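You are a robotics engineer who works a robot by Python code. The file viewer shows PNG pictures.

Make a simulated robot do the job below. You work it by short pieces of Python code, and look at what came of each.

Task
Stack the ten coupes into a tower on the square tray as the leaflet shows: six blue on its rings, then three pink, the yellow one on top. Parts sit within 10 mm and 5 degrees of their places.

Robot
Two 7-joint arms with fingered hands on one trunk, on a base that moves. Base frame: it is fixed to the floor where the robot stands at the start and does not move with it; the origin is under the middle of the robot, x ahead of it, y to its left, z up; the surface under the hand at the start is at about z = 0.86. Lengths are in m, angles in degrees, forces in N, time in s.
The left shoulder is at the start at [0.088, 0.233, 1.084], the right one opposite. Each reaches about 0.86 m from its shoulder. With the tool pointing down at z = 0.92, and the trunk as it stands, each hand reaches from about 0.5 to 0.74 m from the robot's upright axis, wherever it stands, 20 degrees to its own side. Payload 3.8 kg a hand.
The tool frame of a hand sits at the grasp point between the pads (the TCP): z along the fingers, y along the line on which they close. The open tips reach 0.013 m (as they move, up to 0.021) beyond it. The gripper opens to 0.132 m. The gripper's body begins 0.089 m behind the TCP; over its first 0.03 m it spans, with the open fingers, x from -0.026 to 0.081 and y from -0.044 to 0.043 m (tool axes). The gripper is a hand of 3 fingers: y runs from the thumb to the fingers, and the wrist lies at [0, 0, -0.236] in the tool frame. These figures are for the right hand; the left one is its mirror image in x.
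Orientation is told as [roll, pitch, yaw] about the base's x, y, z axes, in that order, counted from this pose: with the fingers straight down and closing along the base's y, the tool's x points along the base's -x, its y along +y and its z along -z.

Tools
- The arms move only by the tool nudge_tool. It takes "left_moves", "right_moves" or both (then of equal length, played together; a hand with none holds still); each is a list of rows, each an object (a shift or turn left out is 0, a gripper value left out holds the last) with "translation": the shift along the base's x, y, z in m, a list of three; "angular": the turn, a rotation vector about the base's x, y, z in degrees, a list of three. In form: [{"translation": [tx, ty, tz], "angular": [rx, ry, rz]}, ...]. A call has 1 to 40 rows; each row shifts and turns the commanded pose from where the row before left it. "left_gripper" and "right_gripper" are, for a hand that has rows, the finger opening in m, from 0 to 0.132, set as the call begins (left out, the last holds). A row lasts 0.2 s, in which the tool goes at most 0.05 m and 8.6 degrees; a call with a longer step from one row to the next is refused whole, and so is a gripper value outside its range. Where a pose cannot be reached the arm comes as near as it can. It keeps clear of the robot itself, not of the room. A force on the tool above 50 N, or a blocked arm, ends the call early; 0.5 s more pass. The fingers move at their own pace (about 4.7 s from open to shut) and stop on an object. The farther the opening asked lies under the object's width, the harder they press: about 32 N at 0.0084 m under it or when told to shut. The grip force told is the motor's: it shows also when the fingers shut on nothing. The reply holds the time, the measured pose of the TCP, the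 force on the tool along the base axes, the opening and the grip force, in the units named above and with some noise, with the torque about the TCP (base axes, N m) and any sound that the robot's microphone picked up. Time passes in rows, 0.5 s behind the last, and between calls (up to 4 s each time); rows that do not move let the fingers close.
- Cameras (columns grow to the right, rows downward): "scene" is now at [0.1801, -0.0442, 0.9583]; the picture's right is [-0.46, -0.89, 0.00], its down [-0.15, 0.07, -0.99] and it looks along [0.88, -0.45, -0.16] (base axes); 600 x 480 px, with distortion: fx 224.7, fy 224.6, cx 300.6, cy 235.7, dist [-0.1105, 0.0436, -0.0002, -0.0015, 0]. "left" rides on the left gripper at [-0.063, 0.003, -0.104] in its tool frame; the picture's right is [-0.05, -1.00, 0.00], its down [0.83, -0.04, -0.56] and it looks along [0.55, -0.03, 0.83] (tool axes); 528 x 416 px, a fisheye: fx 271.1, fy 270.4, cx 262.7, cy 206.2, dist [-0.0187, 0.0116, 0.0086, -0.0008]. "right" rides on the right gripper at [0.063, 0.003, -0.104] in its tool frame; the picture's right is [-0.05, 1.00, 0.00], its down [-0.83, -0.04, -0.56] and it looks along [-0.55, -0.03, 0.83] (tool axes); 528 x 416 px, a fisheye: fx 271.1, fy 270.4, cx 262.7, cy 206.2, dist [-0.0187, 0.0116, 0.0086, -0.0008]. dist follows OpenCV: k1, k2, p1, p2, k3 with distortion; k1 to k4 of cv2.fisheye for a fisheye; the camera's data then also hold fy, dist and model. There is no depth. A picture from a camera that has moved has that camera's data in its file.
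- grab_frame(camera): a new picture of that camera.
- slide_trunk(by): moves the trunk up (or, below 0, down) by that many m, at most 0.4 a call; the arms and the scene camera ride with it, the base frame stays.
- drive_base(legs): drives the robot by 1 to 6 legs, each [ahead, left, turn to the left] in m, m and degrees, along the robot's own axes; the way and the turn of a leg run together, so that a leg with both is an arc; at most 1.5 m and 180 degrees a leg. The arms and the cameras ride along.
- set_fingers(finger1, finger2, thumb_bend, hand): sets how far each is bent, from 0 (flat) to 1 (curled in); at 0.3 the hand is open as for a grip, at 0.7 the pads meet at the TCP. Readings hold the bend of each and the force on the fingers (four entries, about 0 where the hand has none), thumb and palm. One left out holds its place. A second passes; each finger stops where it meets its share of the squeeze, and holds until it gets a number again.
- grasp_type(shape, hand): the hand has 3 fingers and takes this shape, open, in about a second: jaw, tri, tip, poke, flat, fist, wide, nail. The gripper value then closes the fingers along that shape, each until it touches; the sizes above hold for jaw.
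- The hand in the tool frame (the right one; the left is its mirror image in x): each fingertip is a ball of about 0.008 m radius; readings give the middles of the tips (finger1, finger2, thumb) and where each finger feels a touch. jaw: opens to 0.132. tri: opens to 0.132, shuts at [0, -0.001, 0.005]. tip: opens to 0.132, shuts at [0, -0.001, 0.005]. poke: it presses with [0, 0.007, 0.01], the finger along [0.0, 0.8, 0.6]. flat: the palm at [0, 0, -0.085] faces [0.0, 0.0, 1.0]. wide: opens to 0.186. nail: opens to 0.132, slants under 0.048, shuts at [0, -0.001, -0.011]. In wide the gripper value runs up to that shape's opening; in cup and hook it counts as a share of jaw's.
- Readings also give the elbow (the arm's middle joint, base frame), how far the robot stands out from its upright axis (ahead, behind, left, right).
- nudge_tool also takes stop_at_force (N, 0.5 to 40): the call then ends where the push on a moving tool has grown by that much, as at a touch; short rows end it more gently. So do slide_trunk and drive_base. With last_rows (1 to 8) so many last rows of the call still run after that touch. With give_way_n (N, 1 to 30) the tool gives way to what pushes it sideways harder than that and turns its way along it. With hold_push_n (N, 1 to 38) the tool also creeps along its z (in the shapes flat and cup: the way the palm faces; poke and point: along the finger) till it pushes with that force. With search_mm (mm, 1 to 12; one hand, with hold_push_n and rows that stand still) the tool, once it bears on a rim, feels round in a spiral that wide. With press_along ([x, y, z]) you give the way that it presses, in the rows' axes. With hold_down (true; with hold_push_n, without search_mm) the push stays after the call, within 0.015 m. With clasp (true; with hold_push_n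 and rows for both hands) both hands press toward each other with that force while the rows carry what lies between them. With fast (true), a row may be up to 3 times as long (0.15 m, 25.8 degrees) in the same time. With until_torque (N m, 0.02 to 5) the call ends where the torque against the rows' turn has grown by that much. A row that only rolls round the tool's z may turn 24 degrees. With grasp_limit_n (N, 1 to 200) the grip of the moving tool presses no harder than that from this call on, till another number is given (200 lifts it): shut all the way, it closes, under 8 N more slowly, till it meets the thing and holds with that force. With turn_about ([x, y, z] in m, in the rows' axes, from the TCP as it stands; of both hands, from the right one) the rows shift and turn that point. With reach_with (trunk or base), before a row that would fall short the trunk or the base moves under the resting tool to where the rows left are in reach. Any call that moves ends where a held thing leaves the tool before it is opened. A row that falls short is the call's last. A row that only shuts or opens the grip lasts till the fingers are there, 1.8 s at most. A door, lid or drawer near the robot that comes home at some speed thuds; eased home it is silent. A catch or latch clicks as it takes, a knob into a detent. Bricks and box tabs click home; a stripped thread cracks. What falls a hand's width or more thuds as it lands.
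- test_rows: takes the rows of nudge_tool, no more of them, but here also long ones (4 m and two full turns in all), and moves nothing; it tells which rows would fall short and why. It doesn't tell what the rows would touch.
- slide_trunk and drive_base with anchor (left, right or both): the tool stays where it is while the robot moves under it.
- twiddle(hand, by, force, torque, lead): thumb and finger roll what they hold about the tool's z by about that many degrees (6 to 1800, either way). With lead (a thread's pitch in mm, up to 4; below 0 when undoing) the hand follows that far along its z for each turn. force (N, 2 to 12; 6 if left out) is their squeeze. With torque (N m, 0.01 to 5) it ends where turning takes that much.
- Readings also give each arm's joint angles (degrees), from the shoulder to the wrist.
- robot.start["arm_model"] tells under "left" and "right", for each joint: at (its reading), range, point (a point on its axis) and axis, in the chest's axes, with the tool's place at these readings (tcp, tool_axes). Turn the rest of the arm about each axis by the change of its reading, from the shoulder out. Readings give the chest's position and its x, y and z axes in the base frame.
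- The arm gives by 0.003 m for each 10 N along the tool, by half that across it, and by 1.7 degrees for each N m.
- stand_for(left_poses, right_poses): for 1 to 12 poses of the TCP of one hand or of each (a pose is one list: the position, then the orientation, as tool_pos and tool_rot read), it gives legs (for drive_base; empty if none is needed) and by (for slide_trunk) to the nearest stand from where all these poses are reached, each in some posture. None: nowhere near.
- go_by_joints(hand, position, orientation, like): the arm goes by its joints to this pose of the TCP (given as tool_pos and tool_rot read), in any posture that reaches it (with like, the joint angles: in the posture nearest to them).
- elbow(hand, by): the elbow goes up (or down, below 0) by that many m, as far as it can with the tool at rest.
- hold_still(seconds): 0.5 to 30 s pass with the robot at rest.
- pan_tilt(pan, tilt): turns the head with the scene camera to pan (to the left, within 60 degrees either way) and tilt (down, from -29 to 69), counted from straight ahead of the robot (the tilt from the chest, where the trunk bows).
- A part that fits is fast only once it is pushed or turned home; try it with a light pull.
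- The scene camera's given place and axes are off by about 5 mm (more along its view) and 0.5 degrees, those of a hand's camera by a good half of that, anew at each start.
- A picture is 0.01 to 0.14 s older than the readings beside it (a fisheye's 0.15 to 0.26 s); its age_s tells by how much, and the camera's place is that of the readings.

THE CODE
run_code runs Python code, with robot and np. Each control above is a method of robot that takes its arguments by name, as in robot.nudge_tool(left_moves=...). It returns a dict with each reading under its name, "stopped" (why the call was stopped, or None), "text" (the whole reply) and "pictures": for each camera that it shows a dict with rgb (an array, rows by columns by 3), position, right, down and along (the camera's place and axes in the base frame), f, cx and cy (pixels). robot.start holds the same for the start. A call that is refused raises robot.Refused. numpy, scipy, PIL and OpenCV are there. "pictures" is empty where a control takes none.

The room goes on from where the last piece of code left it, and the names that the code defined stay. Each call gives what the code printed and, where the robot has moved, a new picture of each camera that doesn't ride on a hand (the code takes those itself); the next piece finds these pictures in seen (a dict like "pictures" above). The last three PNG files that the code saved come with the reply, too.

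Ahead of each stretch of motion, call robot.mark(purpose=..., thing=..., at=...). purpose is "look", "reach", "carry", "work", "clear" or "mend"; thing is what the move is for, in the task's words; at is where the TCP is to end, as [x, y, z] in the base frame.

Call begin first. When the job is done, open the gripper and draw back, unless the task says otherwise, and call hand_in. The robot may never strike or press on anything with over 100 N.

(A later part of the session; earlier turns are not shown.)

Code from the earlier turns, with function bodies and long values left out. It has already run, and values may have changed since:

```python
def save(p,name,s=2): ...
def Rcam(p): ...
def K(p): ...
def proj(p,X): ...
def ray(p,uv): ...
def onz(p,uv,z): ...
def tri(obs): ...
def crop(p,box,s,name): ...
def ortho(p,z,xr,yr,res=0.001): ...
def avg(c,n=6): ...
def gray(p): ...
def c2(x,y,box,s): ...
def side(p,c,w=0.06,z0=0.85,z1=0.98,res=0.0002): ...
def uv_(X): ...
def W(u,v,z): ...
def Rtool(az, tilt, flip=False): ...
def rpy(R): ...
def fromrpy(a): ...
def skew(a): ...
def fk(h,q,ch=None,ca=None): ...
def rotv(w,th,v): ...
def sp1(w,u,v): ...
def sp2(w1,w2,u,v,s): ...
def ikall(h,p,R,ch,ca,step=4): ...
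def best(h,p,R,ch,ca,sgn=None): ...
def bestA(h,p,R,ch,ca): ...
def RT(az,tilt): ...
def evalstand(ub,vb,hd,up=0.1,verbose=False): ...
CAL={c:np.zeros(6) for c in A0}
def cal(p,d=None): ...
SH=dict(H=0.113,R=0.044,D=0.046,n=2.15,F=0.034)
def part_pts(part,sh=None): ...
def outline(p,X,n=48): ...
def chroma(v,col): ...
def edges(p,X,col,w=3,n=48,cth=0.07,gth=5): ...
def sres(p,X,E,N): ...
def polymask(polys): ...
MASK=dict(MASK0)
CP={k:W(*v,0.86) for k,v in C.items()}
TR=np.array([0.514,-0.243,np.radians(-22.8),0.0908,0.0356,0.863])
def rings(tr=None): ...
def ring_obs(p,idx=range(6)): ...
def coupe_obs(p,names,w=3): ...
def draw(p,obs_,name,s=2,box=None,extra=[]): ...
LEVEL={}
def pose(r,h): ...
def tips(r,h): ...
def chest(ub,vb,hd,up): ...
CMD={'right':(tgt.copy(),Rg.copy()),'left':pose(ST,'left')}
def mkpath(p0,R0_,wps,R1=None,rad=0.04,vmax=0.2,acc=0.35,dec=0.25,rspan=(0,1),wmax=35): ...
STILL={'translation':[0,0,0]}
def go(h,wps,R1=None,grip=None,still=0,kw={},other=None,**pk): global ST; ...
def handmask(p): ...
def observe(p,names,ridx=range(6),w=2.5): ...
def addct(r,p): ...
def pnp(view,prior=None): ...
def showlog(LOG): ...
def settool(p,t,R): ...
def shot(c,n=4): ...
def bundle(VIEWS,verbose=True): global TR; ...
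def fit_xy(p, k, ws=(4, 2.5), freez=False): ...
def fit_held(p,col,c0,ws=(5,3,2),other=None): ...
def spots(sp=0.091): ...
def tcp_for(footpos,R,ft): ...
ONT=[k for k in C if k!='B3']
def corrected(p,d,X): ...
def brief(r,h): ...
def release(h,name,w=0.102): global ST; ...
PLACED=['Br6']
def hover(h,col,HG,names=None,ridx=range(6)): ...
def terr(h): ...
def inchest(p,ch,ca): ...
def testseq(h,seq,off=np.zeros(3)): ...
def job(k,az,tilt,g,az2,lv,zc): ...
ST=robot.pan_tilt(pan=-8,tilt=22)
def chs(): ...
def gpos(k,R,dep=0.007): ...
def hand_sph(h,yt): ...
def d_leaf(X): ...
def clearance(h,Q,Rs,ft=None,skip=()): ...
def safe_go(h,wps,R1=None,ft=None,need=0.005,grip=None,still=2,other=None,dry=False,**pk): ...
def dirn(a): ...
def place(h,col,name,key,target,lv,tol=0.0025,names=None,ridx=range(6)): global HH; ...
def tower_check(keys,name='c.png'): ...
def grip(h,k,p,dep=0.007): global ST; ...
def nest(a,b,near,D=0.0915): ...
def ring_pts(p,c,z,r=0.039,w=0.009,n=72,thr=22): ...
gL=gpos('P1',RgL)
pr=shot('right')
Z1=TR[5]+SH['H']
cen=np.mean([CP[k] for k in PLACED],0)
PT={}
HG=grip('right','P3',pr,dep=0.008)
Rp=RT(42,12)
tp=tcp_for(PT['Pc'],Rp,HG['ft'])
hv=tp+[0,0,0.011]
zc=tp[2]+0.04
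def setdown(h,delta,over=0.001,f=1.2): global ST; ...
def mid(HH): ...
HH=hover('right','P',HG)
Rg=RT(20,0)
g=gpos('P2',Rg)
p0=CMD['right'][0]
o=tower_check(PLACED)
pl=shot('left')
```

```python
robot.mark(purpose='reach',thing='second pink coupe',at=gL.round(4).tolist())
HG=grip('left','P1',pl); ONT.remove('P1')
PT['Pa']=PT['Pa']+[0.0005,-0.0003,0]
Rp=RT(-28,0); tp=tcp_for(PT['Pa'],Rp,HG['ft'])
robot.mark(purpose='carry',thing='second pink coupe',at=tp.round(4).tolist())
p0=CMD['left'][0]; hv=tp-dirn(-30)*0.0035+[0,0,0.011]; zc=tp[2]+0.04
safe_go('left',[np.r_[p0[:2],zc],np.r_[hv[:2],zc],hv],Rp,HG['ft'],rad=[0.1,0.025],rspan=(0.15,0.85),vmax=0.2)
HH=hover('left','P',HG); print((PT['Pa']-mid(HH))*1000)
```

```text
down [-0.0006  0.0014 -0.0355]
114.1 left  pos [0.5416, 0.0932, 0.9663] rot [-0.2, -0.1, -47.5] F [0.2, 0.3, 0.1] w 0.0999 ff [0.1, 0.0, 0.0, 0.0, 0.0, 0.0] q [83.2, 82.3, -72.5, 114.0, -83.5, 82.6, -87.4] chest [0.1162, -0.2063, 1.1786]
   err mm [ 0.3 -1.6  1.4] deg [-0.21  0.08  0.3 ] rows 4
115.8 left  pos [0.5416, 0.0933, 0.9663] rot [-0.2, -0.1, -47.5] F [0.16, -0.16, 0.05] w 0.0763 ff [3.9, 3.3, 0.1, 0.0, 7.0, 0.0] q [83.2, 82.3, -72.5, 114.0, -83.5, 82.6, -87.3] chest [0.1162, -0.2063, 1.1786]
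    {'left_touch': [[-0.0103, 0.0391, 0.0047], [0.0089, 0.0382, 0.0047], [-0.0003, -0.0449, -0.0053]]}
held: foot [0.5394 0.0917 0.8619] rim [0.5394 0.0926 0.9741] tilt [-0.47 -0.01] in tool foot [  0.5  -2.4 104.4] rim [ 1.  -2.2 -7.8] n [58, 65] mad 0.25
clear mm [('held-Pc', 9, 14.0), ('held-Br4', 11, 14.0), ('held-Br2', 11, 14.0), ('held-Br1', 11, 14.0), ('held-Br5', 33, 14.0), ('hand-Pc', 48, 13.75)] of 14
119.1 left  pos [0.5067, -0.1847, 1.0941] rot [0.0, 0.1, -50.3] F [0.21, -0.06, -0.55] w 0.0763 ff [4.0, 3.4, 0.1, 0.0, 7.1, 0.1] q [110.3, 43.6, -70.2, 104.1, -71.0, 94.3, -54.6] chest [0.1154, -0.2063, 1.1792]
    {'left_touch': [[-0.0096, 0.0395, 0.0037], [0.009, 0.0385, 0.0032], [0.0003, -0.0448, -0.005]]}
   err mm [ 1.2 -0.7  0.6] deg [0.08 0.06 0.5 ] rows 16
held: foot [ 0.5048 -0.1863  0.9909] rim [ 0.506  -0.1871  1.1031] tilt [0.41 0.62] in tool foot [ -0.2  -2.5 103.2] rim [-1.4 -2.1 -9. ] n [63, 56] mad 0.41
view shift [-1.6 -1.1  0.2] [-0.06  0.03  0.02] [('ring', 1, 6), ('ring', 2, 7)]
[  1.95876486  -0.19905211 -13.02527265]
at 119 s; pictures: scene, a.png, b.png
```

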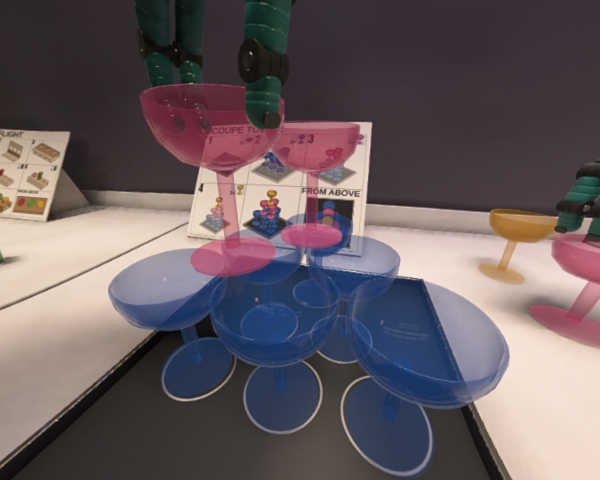

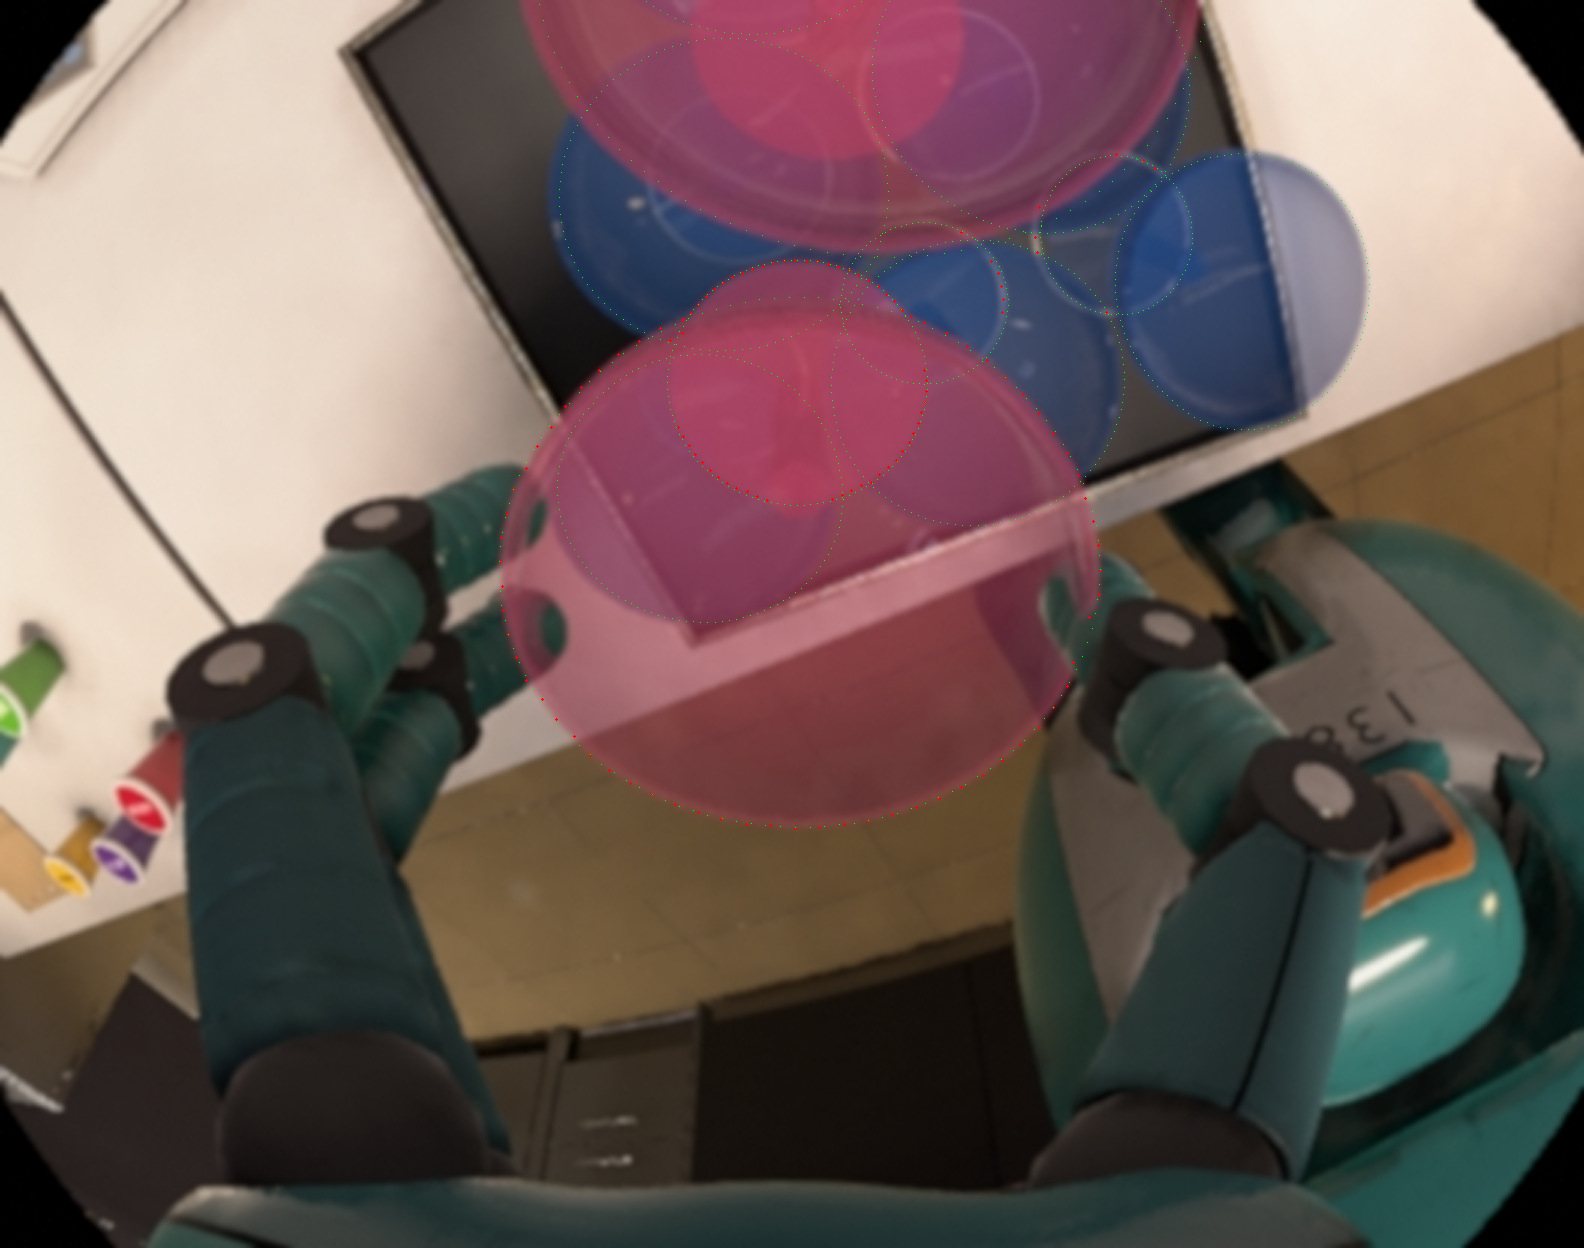

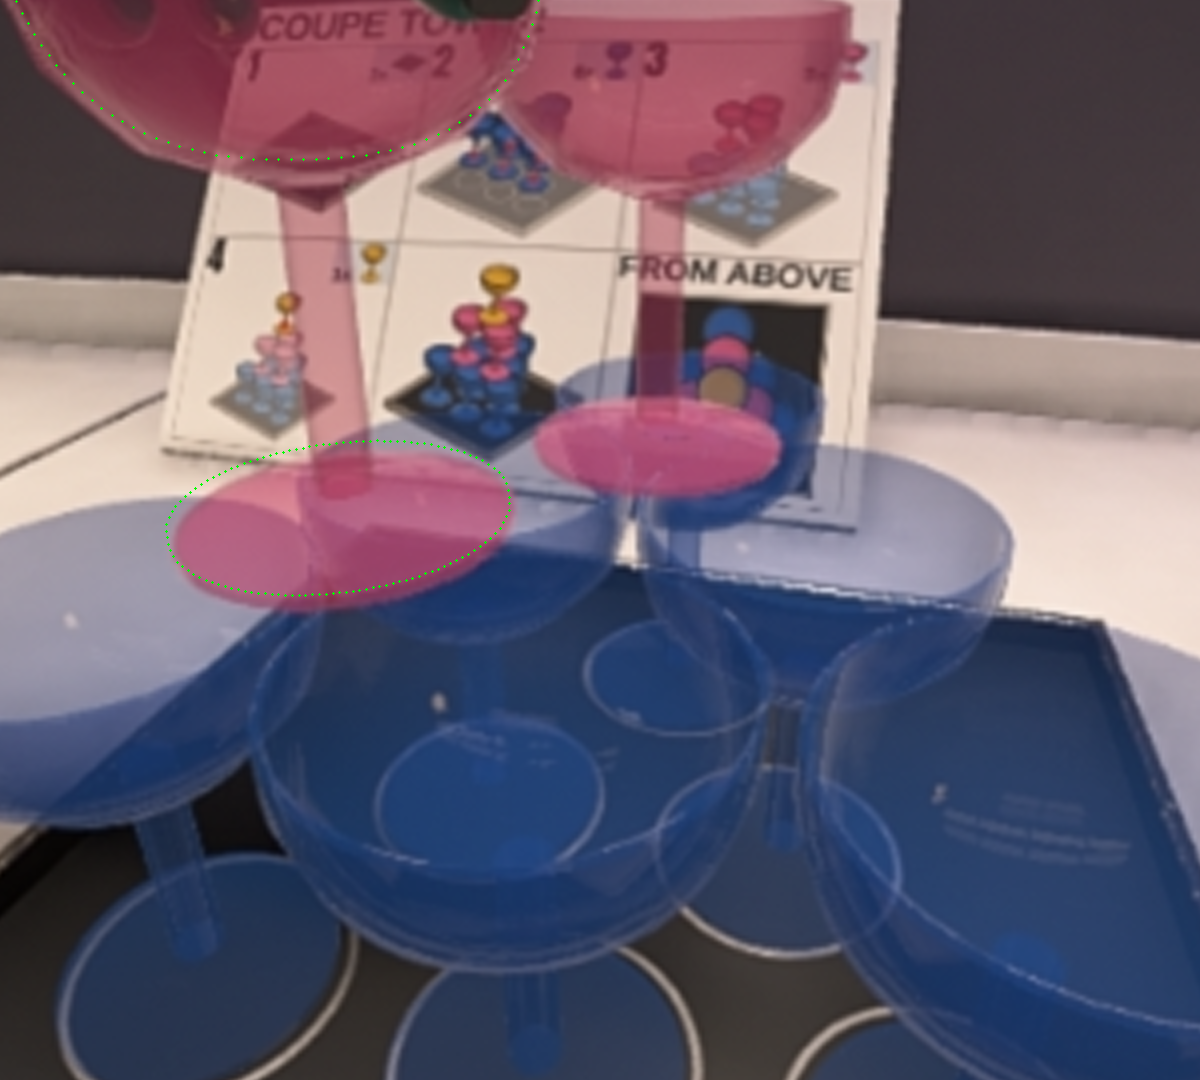

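```python
def fixed(p,names,w=4):
    q=p
    MASK[p['cam']]=handmask(p); MASK['fix']=MASK[p['cam']]
    v=(p,ring_obs(p)+[o for o in coupe_obs(p,names,w) if not (o[0]=='foot' and o[1].startswith('Br'))]); d=pnp(v,(0.003,0.002))
    q=cal(p,d); q['cam']='fix'
    v=(p,ring_obs(q)+[o for o in coupe_obs(q,names,2) if not (o[0]=='foot' and o[1].startswith('Br'))]); d=pnp(v,(0.003,0.002))
    q=cal(p,d); q['cam']='fix'; print(p['cam'],'shift',((q['position']-cal(p)['position'])*1000).round(1),np.degrees(d[3:]-CAL[p['cam']][3:]).round(2))
    return q,v[1]
def both(h,col,target):
    out=[]; p=shot(h); t,R=p['tool']; c0=t+R@HG['ft']
    for p,n in [(p,'a.png'),(shot('scene'),'b.png')]:
        q,o=fixed(p,ONT+PLACED); q['tool']=(t,R)
        H_=fit_held(q,col,c0); print('   to go',((target-H_['foot'])*1000).round(1),'rim',((target+[0,0,SH['H']]-H_['rim'])*1000).round(1))
        draw(q,o+H_['obs'],n,3 if n=='a.png' else 2,extra=H_['X']); out.append(H_)
    return out
B=both('left','P',PT['Pa'])
```

```text
left shift [-1.8 -0.5 -2.3] [ 0.03  0.19 -0.03]
held: foot [ 0.5026 -0.1874  0.9886] rim [ 0.504  -0.1879  1.1008] tilt [0.3 0.7] in tool foot [  0.4  -4.9 105.5] rim [-0.7 -4.2 -6.7] n [63, 58] mad 0.43
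   to go [  3.   -0.6 -10.6] rim [  1.6   0.  -10.5]
scene shift [ 0.7  0.6 -0.5] [-0.05  0.02 -0.01]
held: foot [ 0.5032 -0.1872  0.9886] rim [ 0.5039 -0.1866  1.1008] tilt [-0.33  0.33] in tool foot [  0.1  -4.3 105.5] rim [ 0.4 -3.4 -6.7] n [59, 72] mad 0.32
   to go [  2.3  -0.7 -10.6] rim [  1.7  -1.3 -10.5]
at 119 s; pictures: a.png, b.png
```

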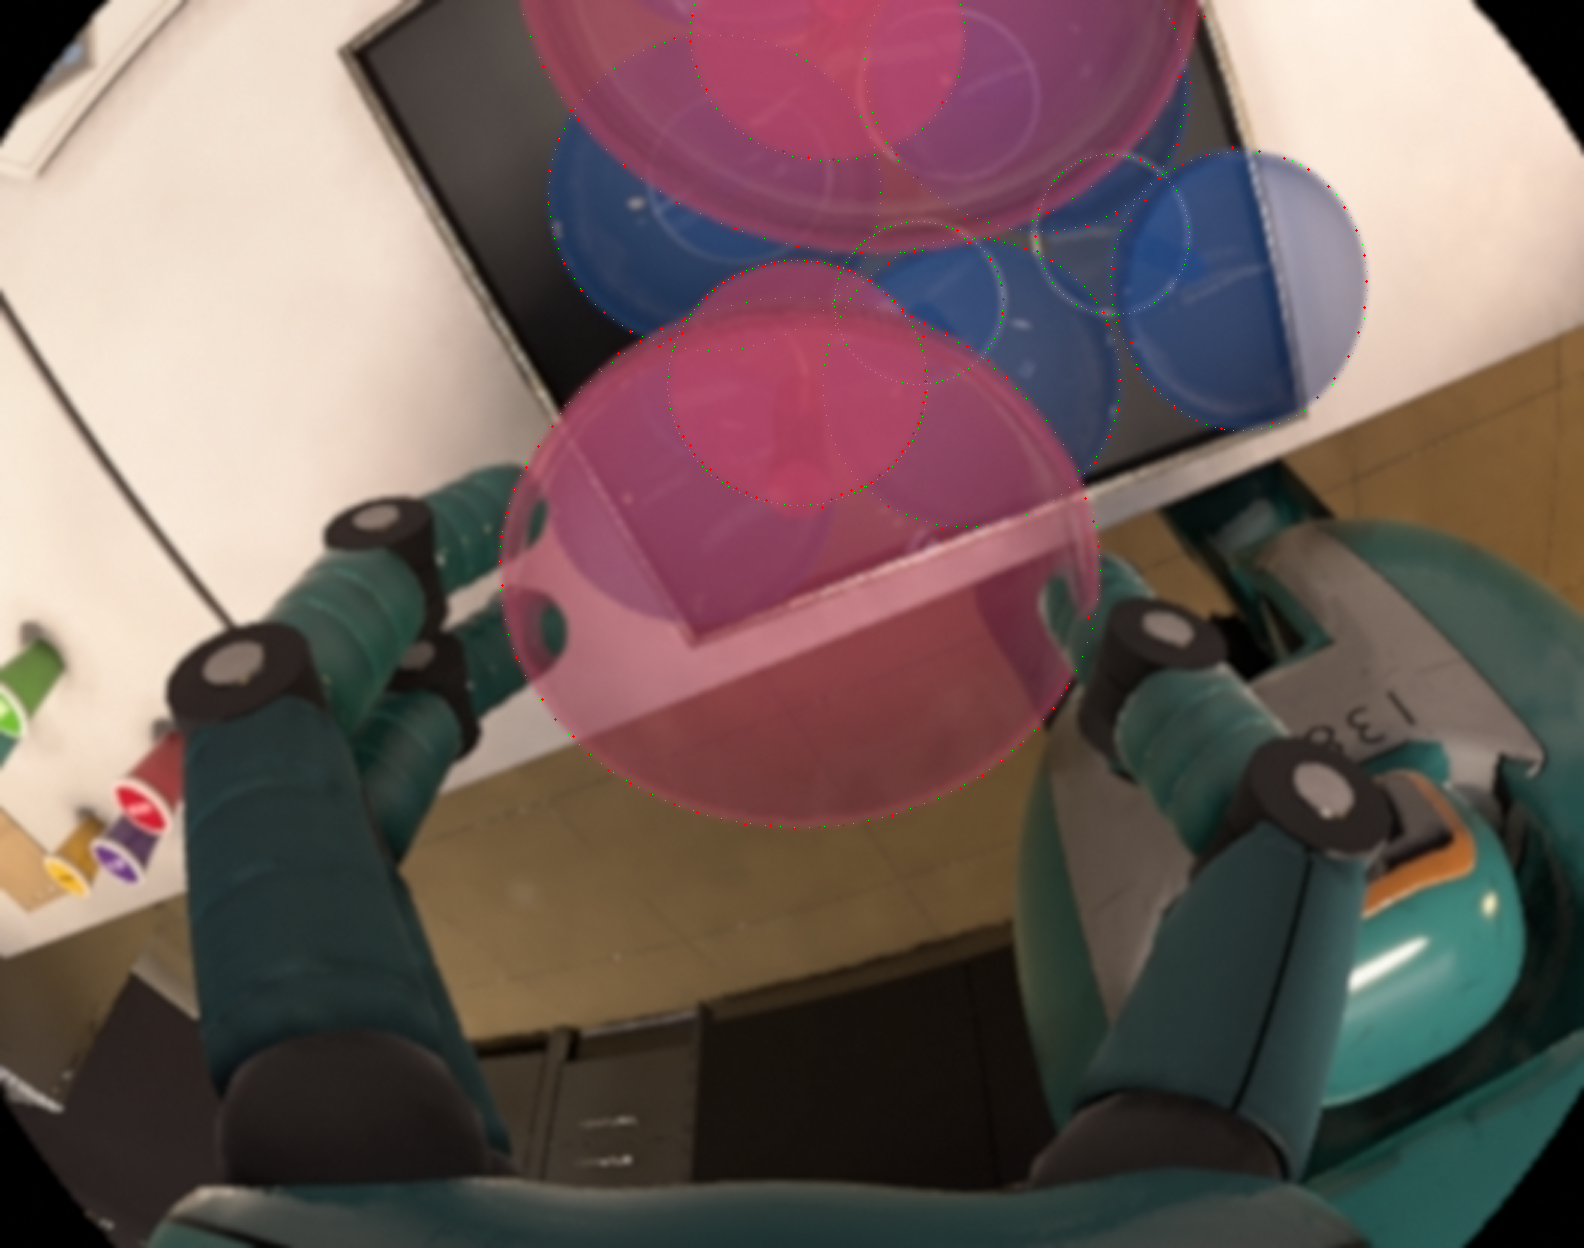

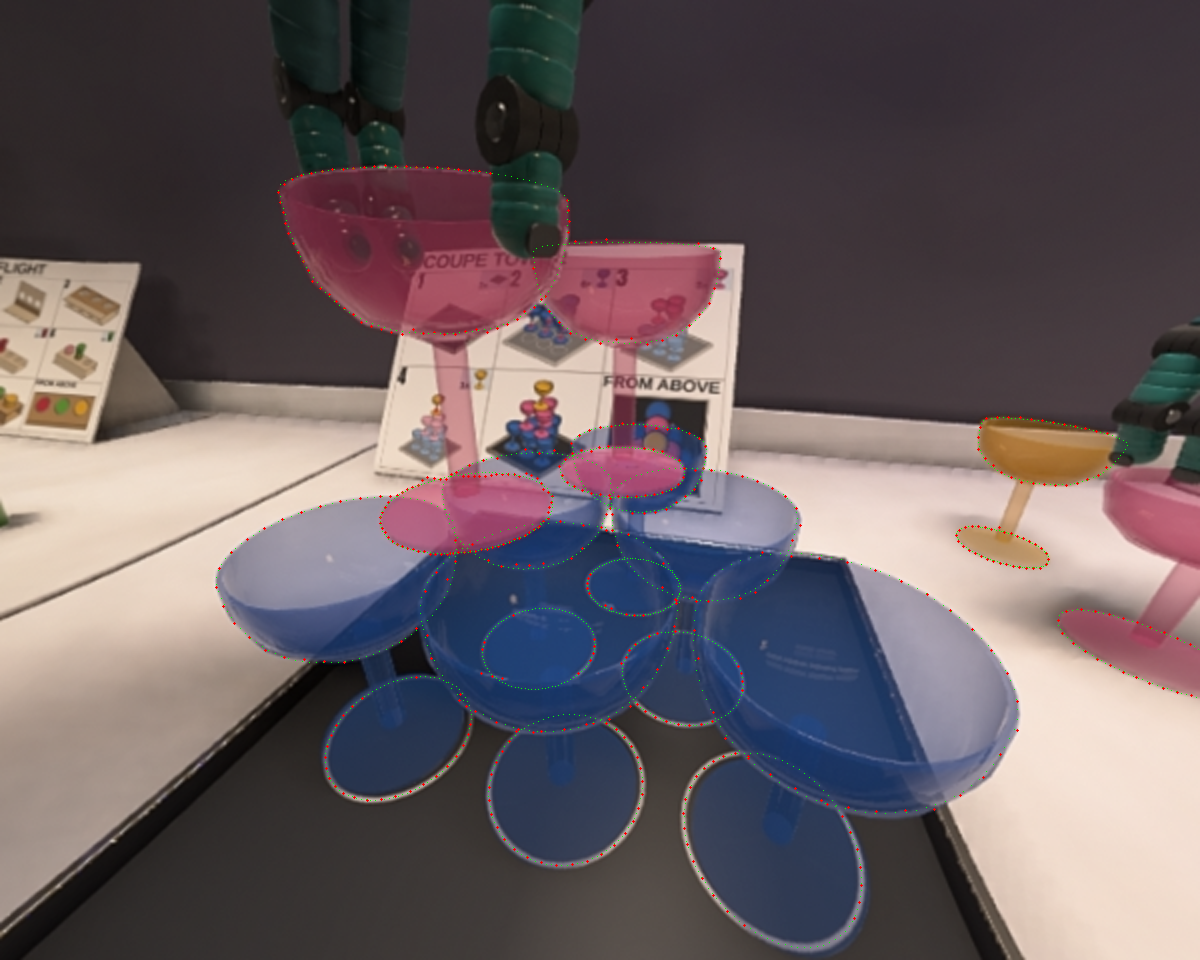

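```python
def est(B): return np.mean([0.7*b['foot']+0.3*(b['rim']-[0,0,SH['H']]) for b in B],0)
def place2(h,col,name,key,target,lv):
    global B
    setdown(h,target-est(B))
    touched=bool(ST['stopped']) or ST.get(h+'_mean force',[0,0,-1])[2]>0.2
    B=both(h,col,target); e=est(B)-target; print('placed err',(e*1000).round(1),touched)
    assert touched and np.linalg.norm(e[:2])<0.003 and abs(e[2])<0.0012
    CP[key]=np.r_[est(B)[:2],target[2]]; LEVEL[key]=lv; PLACED.append(key)
    release(h,name)
place2('left','P','second pink coupe','Pa',PT['Pa'],1)
p0=CMD['left'][0]; rest=W(0.56,0.27,1.16)
robot.mark(purpose='clear',thing='second pink coupe',at=rest.round(4).tolist())
safe_go('left',[np.r_[p0[:2],1.16],rest],rad=0.04,need=0.002,vmax=0.22)
o=tower_check(PLACED)
```

```text
121.6 left STOP stopped in row 10 (left hand): the force on the tool changed by as muc pos [0.5079, -0.1844, 1.0842] rot [0.0, 0.1, -50.3] F [-0.2, 0.9, 0.0] w 0.0763 ff [3.8, 3.3, 0.1, 0.0, 7.1, 0.1] q [109.3, 43.4, -70.7, 104.3, -72.2, 93.5, -54.6] chest [0.1154, -0.2063, 1.1792]
    {'left_touch': [[-0.01, 0.0388, 0.0039], [0.0091, 0.0378, 0.0039], [0.001, -0.0449, -0.0049]]}
   moved [ 1.2  0.3 -9.9] asked [  2.3  -0.6 -10.6]
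left shift [-0.4 -0.5 -2.3] [ 0.06  0.21 -0.04]
held: foot [ 0.5059 -0.1874  0.9789] rim [ 0.5066 -0.1877  1.0911] tilt [0.14 0.38] in tool foot [ -1.2  -3.5 105.3] rim [-1.7 -3.1 -6.9] n [63, 48] mad 0.44
   to go [-0.3 -0.5 -0.8] rim [-1.1 -0.2 -0.8]
scene shift [ 0.6  0.5 -0.6] [-0.03  0.   -0.01]
held: foot [ 0.5057 -0.1874  0.9786] rim [ 0.5064 -0.1866  1.0908] tilt [-0.41  0.38] in tool foot [ -1.1  -3.6 105.6] rim [-0.7 -2.6 -6.6] n [57, 72] mad 0.26
   to go [-0.1 -0.5 -0.5] rim [-0.9 -1.3 -0.5]
placed err [0.5 0.6 0.7] True
123.0 left  pos [0.508, -0.1843, 1.0841] rot [0.0, 0.0, -50.3] F [0.0, 0.23, 0.0] w 0.0991 ff [0.0, 0.0, 0.1, 0.0, 0.0, 0.0] q [109.3, 43.4, -70.7, 104.3, -72.2, 93.5, -54.6] chest [0.1155, -0.2063, 1.1792]
clear mm [('hand-Pa', 4, 1.25), ('hand-Pc', 53, 1.25), ('hand-Br2', 92, 0.0), ('hand-Br1', 92, 0.0), ('hand-Br4', 93, 0.0), ('hand-Br3', 102, 0.0)] of 11
125.7 left  pos [0.6201, 0.0311, 1.1616] rot [-0.1, 0.1, -50.3] F [0.07, -0.06, 0.52] w 0.0991 ff [0.1, 0.1, 0.0, 0.1, 0.0, 0.0] q [108.8, 64.8, -71.0, 83.0, -72.2, 105.7, -95.1] chest [0.1158, -0.2063, 1.1789]
   err mm [-0.8 -0.8  1.6] deg [0.01 0.14 0.5 ] rows 13
Br6 vs map [ 0.3 -0.3]
Br4 vs map [-0.1 -0.1]
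Br5 vs map [0.2 0.1]
Br2 vs map [ 1.4 -1.3]
Br3 vs map [-0.2 -0.2]
Br1 vs map [-0.3 -0.2]
Pc vs map [ 1.2 -0. ]
Pa vs map [0.5 0.5]
at 126 s; pictures: scene, a.png, b.png, c.png
```

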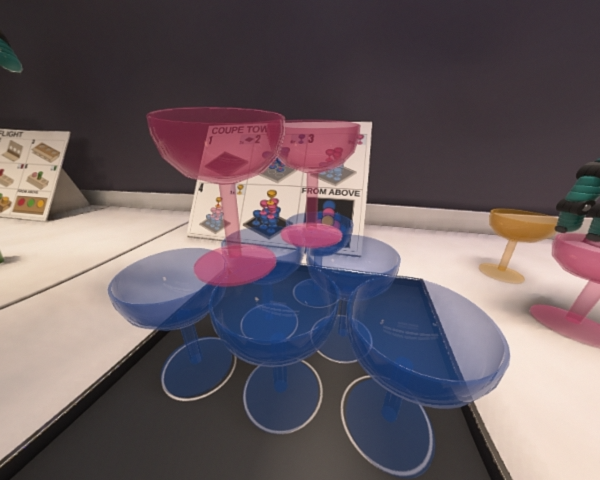

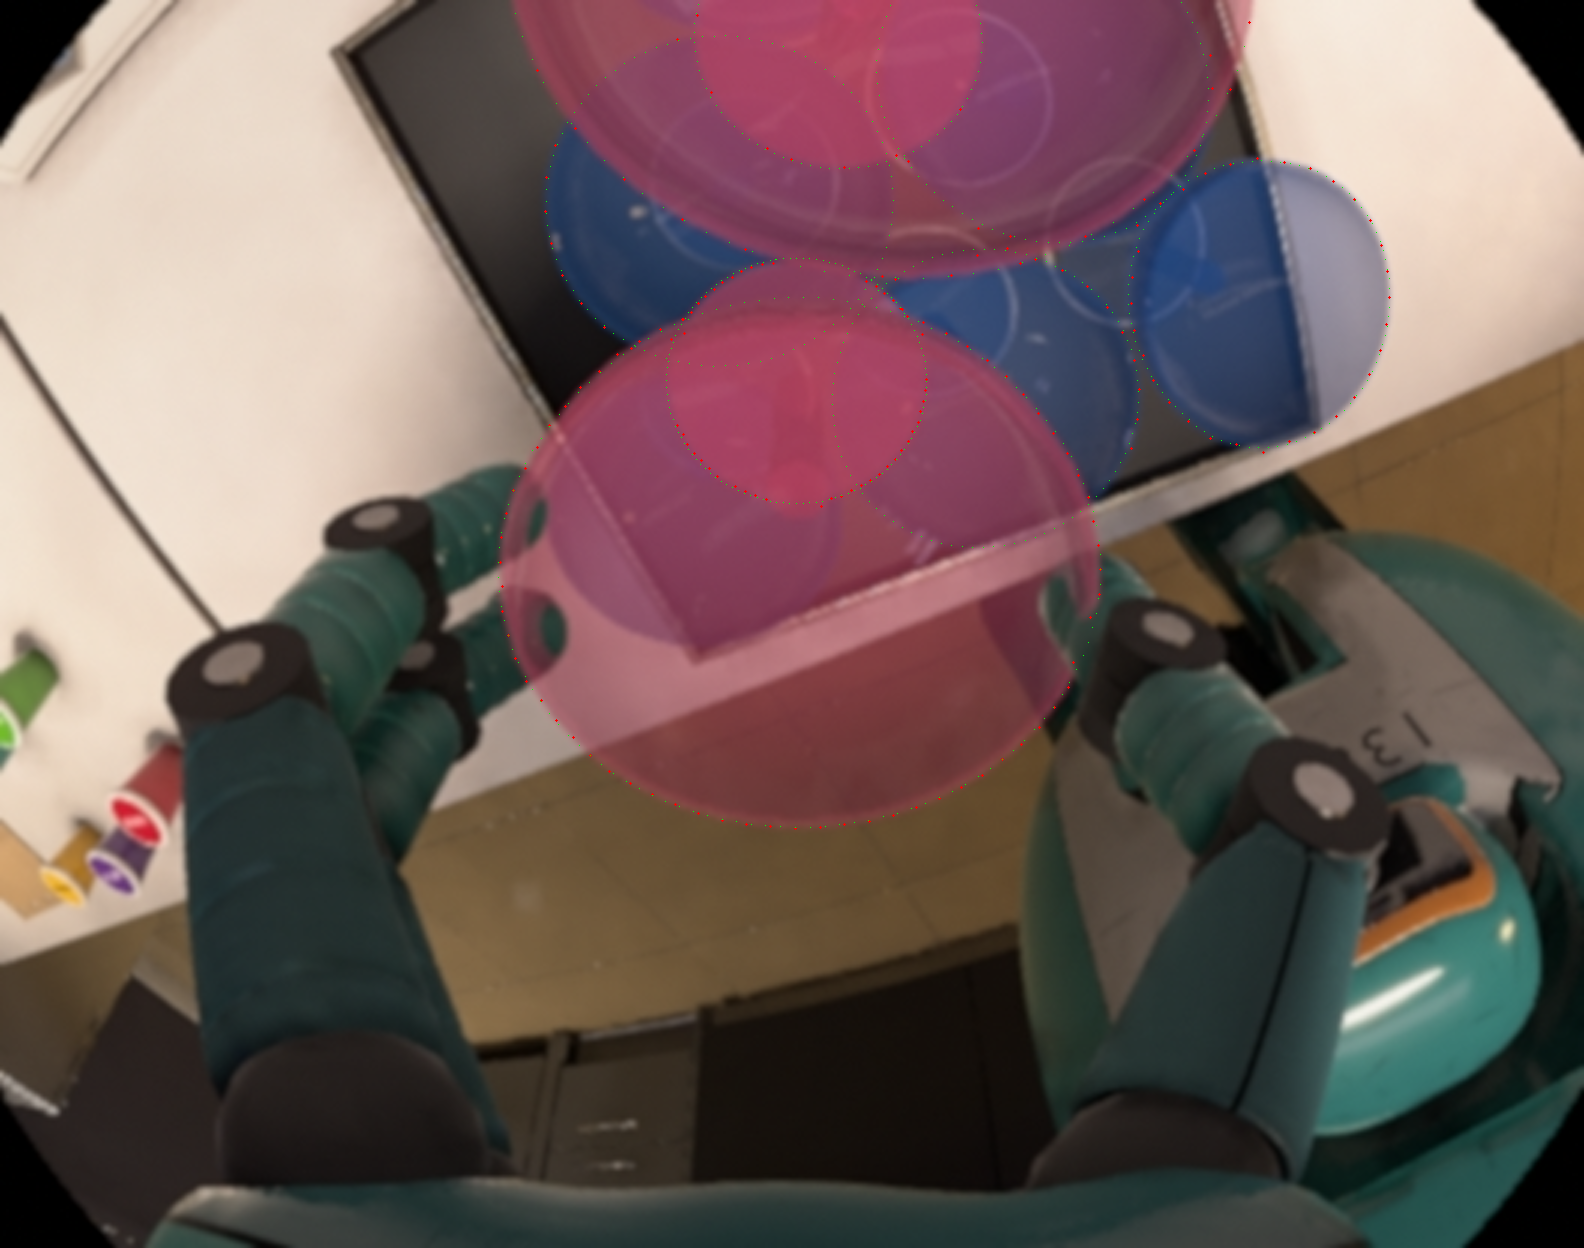

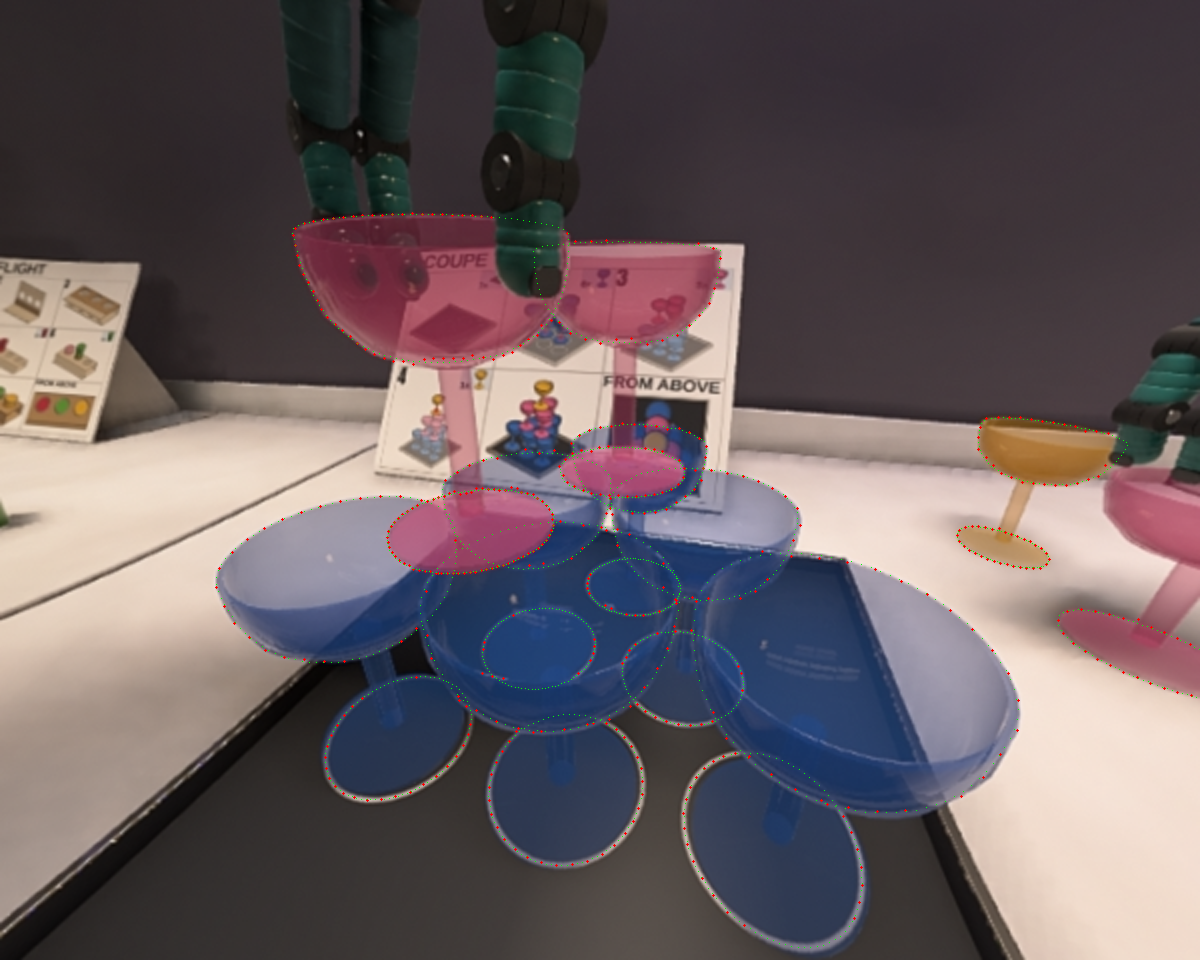

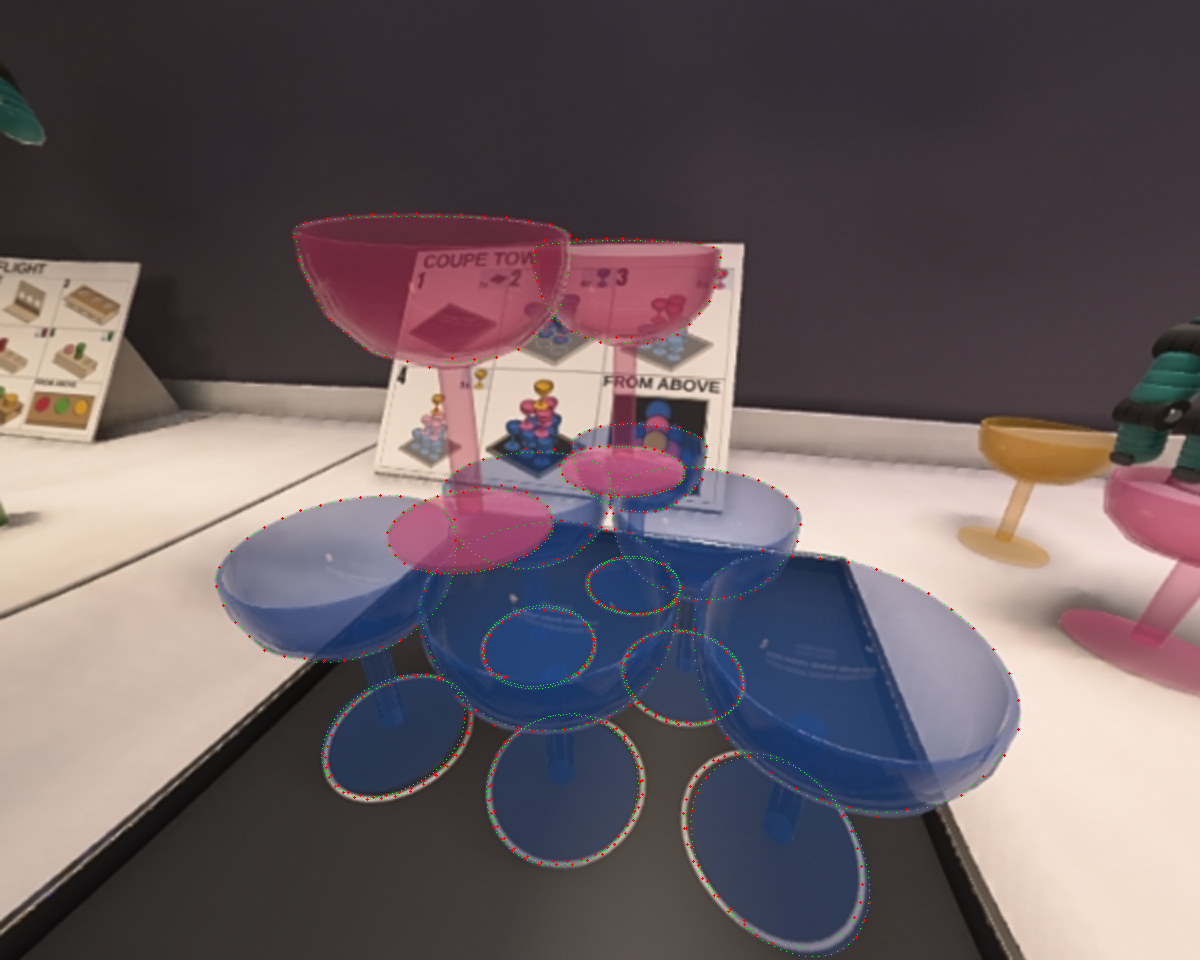

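```python
pr=shot('right')
robot.mark(purpose='reach',thing='third pink coupe',at=g.round(4).tolist())
HG=grip('right','P2',pr); ONT.remove('P2')
nb=nest('Pa','Pc',PT['Pb'],0.0925); print((nb-PT['Pb'])*1000); PT['Pb']=(nb+PT['Pb'])/2
Rp=RT(62,0); tp=tcp_for(PT['Pb'],Rp,HG['ft'])
robot.mark(purpose='carry',thing='third pink coupe',at=tp.round(4).tolist())
p0=CMD['right'][0]; hv=tp-dirn(60)*0.0035+[0,0,0.011]; zc=tp[2]+0.042
safe_go('right',[np.r_[p0[:2],zc],W(0.545,-0.15,zc),np.r_[hv[:2],zc],hv],Rp,HG['ft'],rad=[0.09,0.05,0.025],rspan=(0.2,0.85),vmax=0.2)
B=both('right','P',PT['Pb'])
```

```text
down [ 0.0009 -0.0003 -0.0361]
126.8 right  pos [0.4958, -0.5978, 0.9661] rot [0.1, -0.3, -2.6] F [0.1, 0.4, -0.1] w 0.0996 ff [0.0, 0.0, 0.1, 0.0, 0.0, 0.0] q [65.6, 98.0, -59.1, 117.6, 98.3, -80.2, -50.5] chest [0.1157, -0.2063, 1.1789]
   err mm [-0.7  0.7  1.8] deg [ 0.09 -0.3   0.2 ] rows 4
128.6 right  pos [0.4959, -0.598, 0.966] rot [0.1, -0.3, -2.6] F [-0.1, -0.06, -0.01] w 0.0778 ff [2.9, 2.6, 0.0, 0.0, 5.4, 0.0] q [65.5, 98.1, -59.1, 117.6, 98.3, -80.2, -50.5] chest [0.1158, -0.2063, 1.1789]
    {'right_touch': [[0.0084, 0.0408, 0.0044], [-0.011, 0.04, 0.0047], [0.0, -0.0434, -0.0023]]}
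held: foot [ 0.4956 -0.5987  0.861 ] rim [ 0.4952 -0.5979  0.9732] tilt [-0.37 -0.2 ] in tool foot [  0.9  -0.9 105. ] rim [ 0.7  0.  -7.2] n [68, 70] mad 0.29
[1.20123722 0.54592971 0.        ]
clear mm [('held-Pa', 9, 16.0), ('held-Pc', 9, 16.0), ('held-Br5', 11, 16.0), ('held-Br2', 11, 16.0), ('held-Br3', 11, 16.0), ('hand-Pa', 21, 15.75)] of 16
132.3 right  pos [0.4655, -0.2723, 1.0936] rot [-0.1, -0.4, 39.5] F [0.11, 0.13, -0.72] w 0.0779 ff [3.3, 2.9, 0.0, 0.1, 6.0, 0.1] q [102.1, 50.0, -59.4, 117.2, 108.4, -99.8, -37.2] chest [0.1155, -0.2062, 1.1792]
    {'right_touch': [[0.009, 0.0394, 0.0029], [-0.011, 0.0401, 0.0041], [-0.0006, -0.0439, -0.0028]]}
   err mm [-0.5  1.1 -0.5] deg [ 0.18 -0.37  0.3 ] rows 18
right shift [ 1.1 -0.2 -0.2] [0.2  0.11 0.19]
held: foot [ 0.4665 -0.2732  0.9877] rim [ 0.4655 -0.2729  1.0999] tilt [-0.18 -0.51] in tool foot [  0.6  -1.2 105.9] rim [ 0.4 -0.5 -6.3] n [62, 62] mad 0.33
   to go [ 2.2  0.8 -9.6] rim [ 3.2  0.4 -9.6]
scene shift [ 0.6  0.5 -0.7] [-0.01 -0.    0.  ]
held: foot [ 0.4664 -0.2732  0.9878] rim [ 0.4655 -0.273   1.1   ] tilt [-0.11 -0.42] in tool foot [  0.6  -1.1 105.8] rim [ 0.4 -0.6 -6.4] n [51, 69] mad 0.16
   to go [ 2.3  0.7 -9.7] rim [ 3.1  0.5 -9.7]
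at 132 s; pictures: scene, a.png, b.png
```

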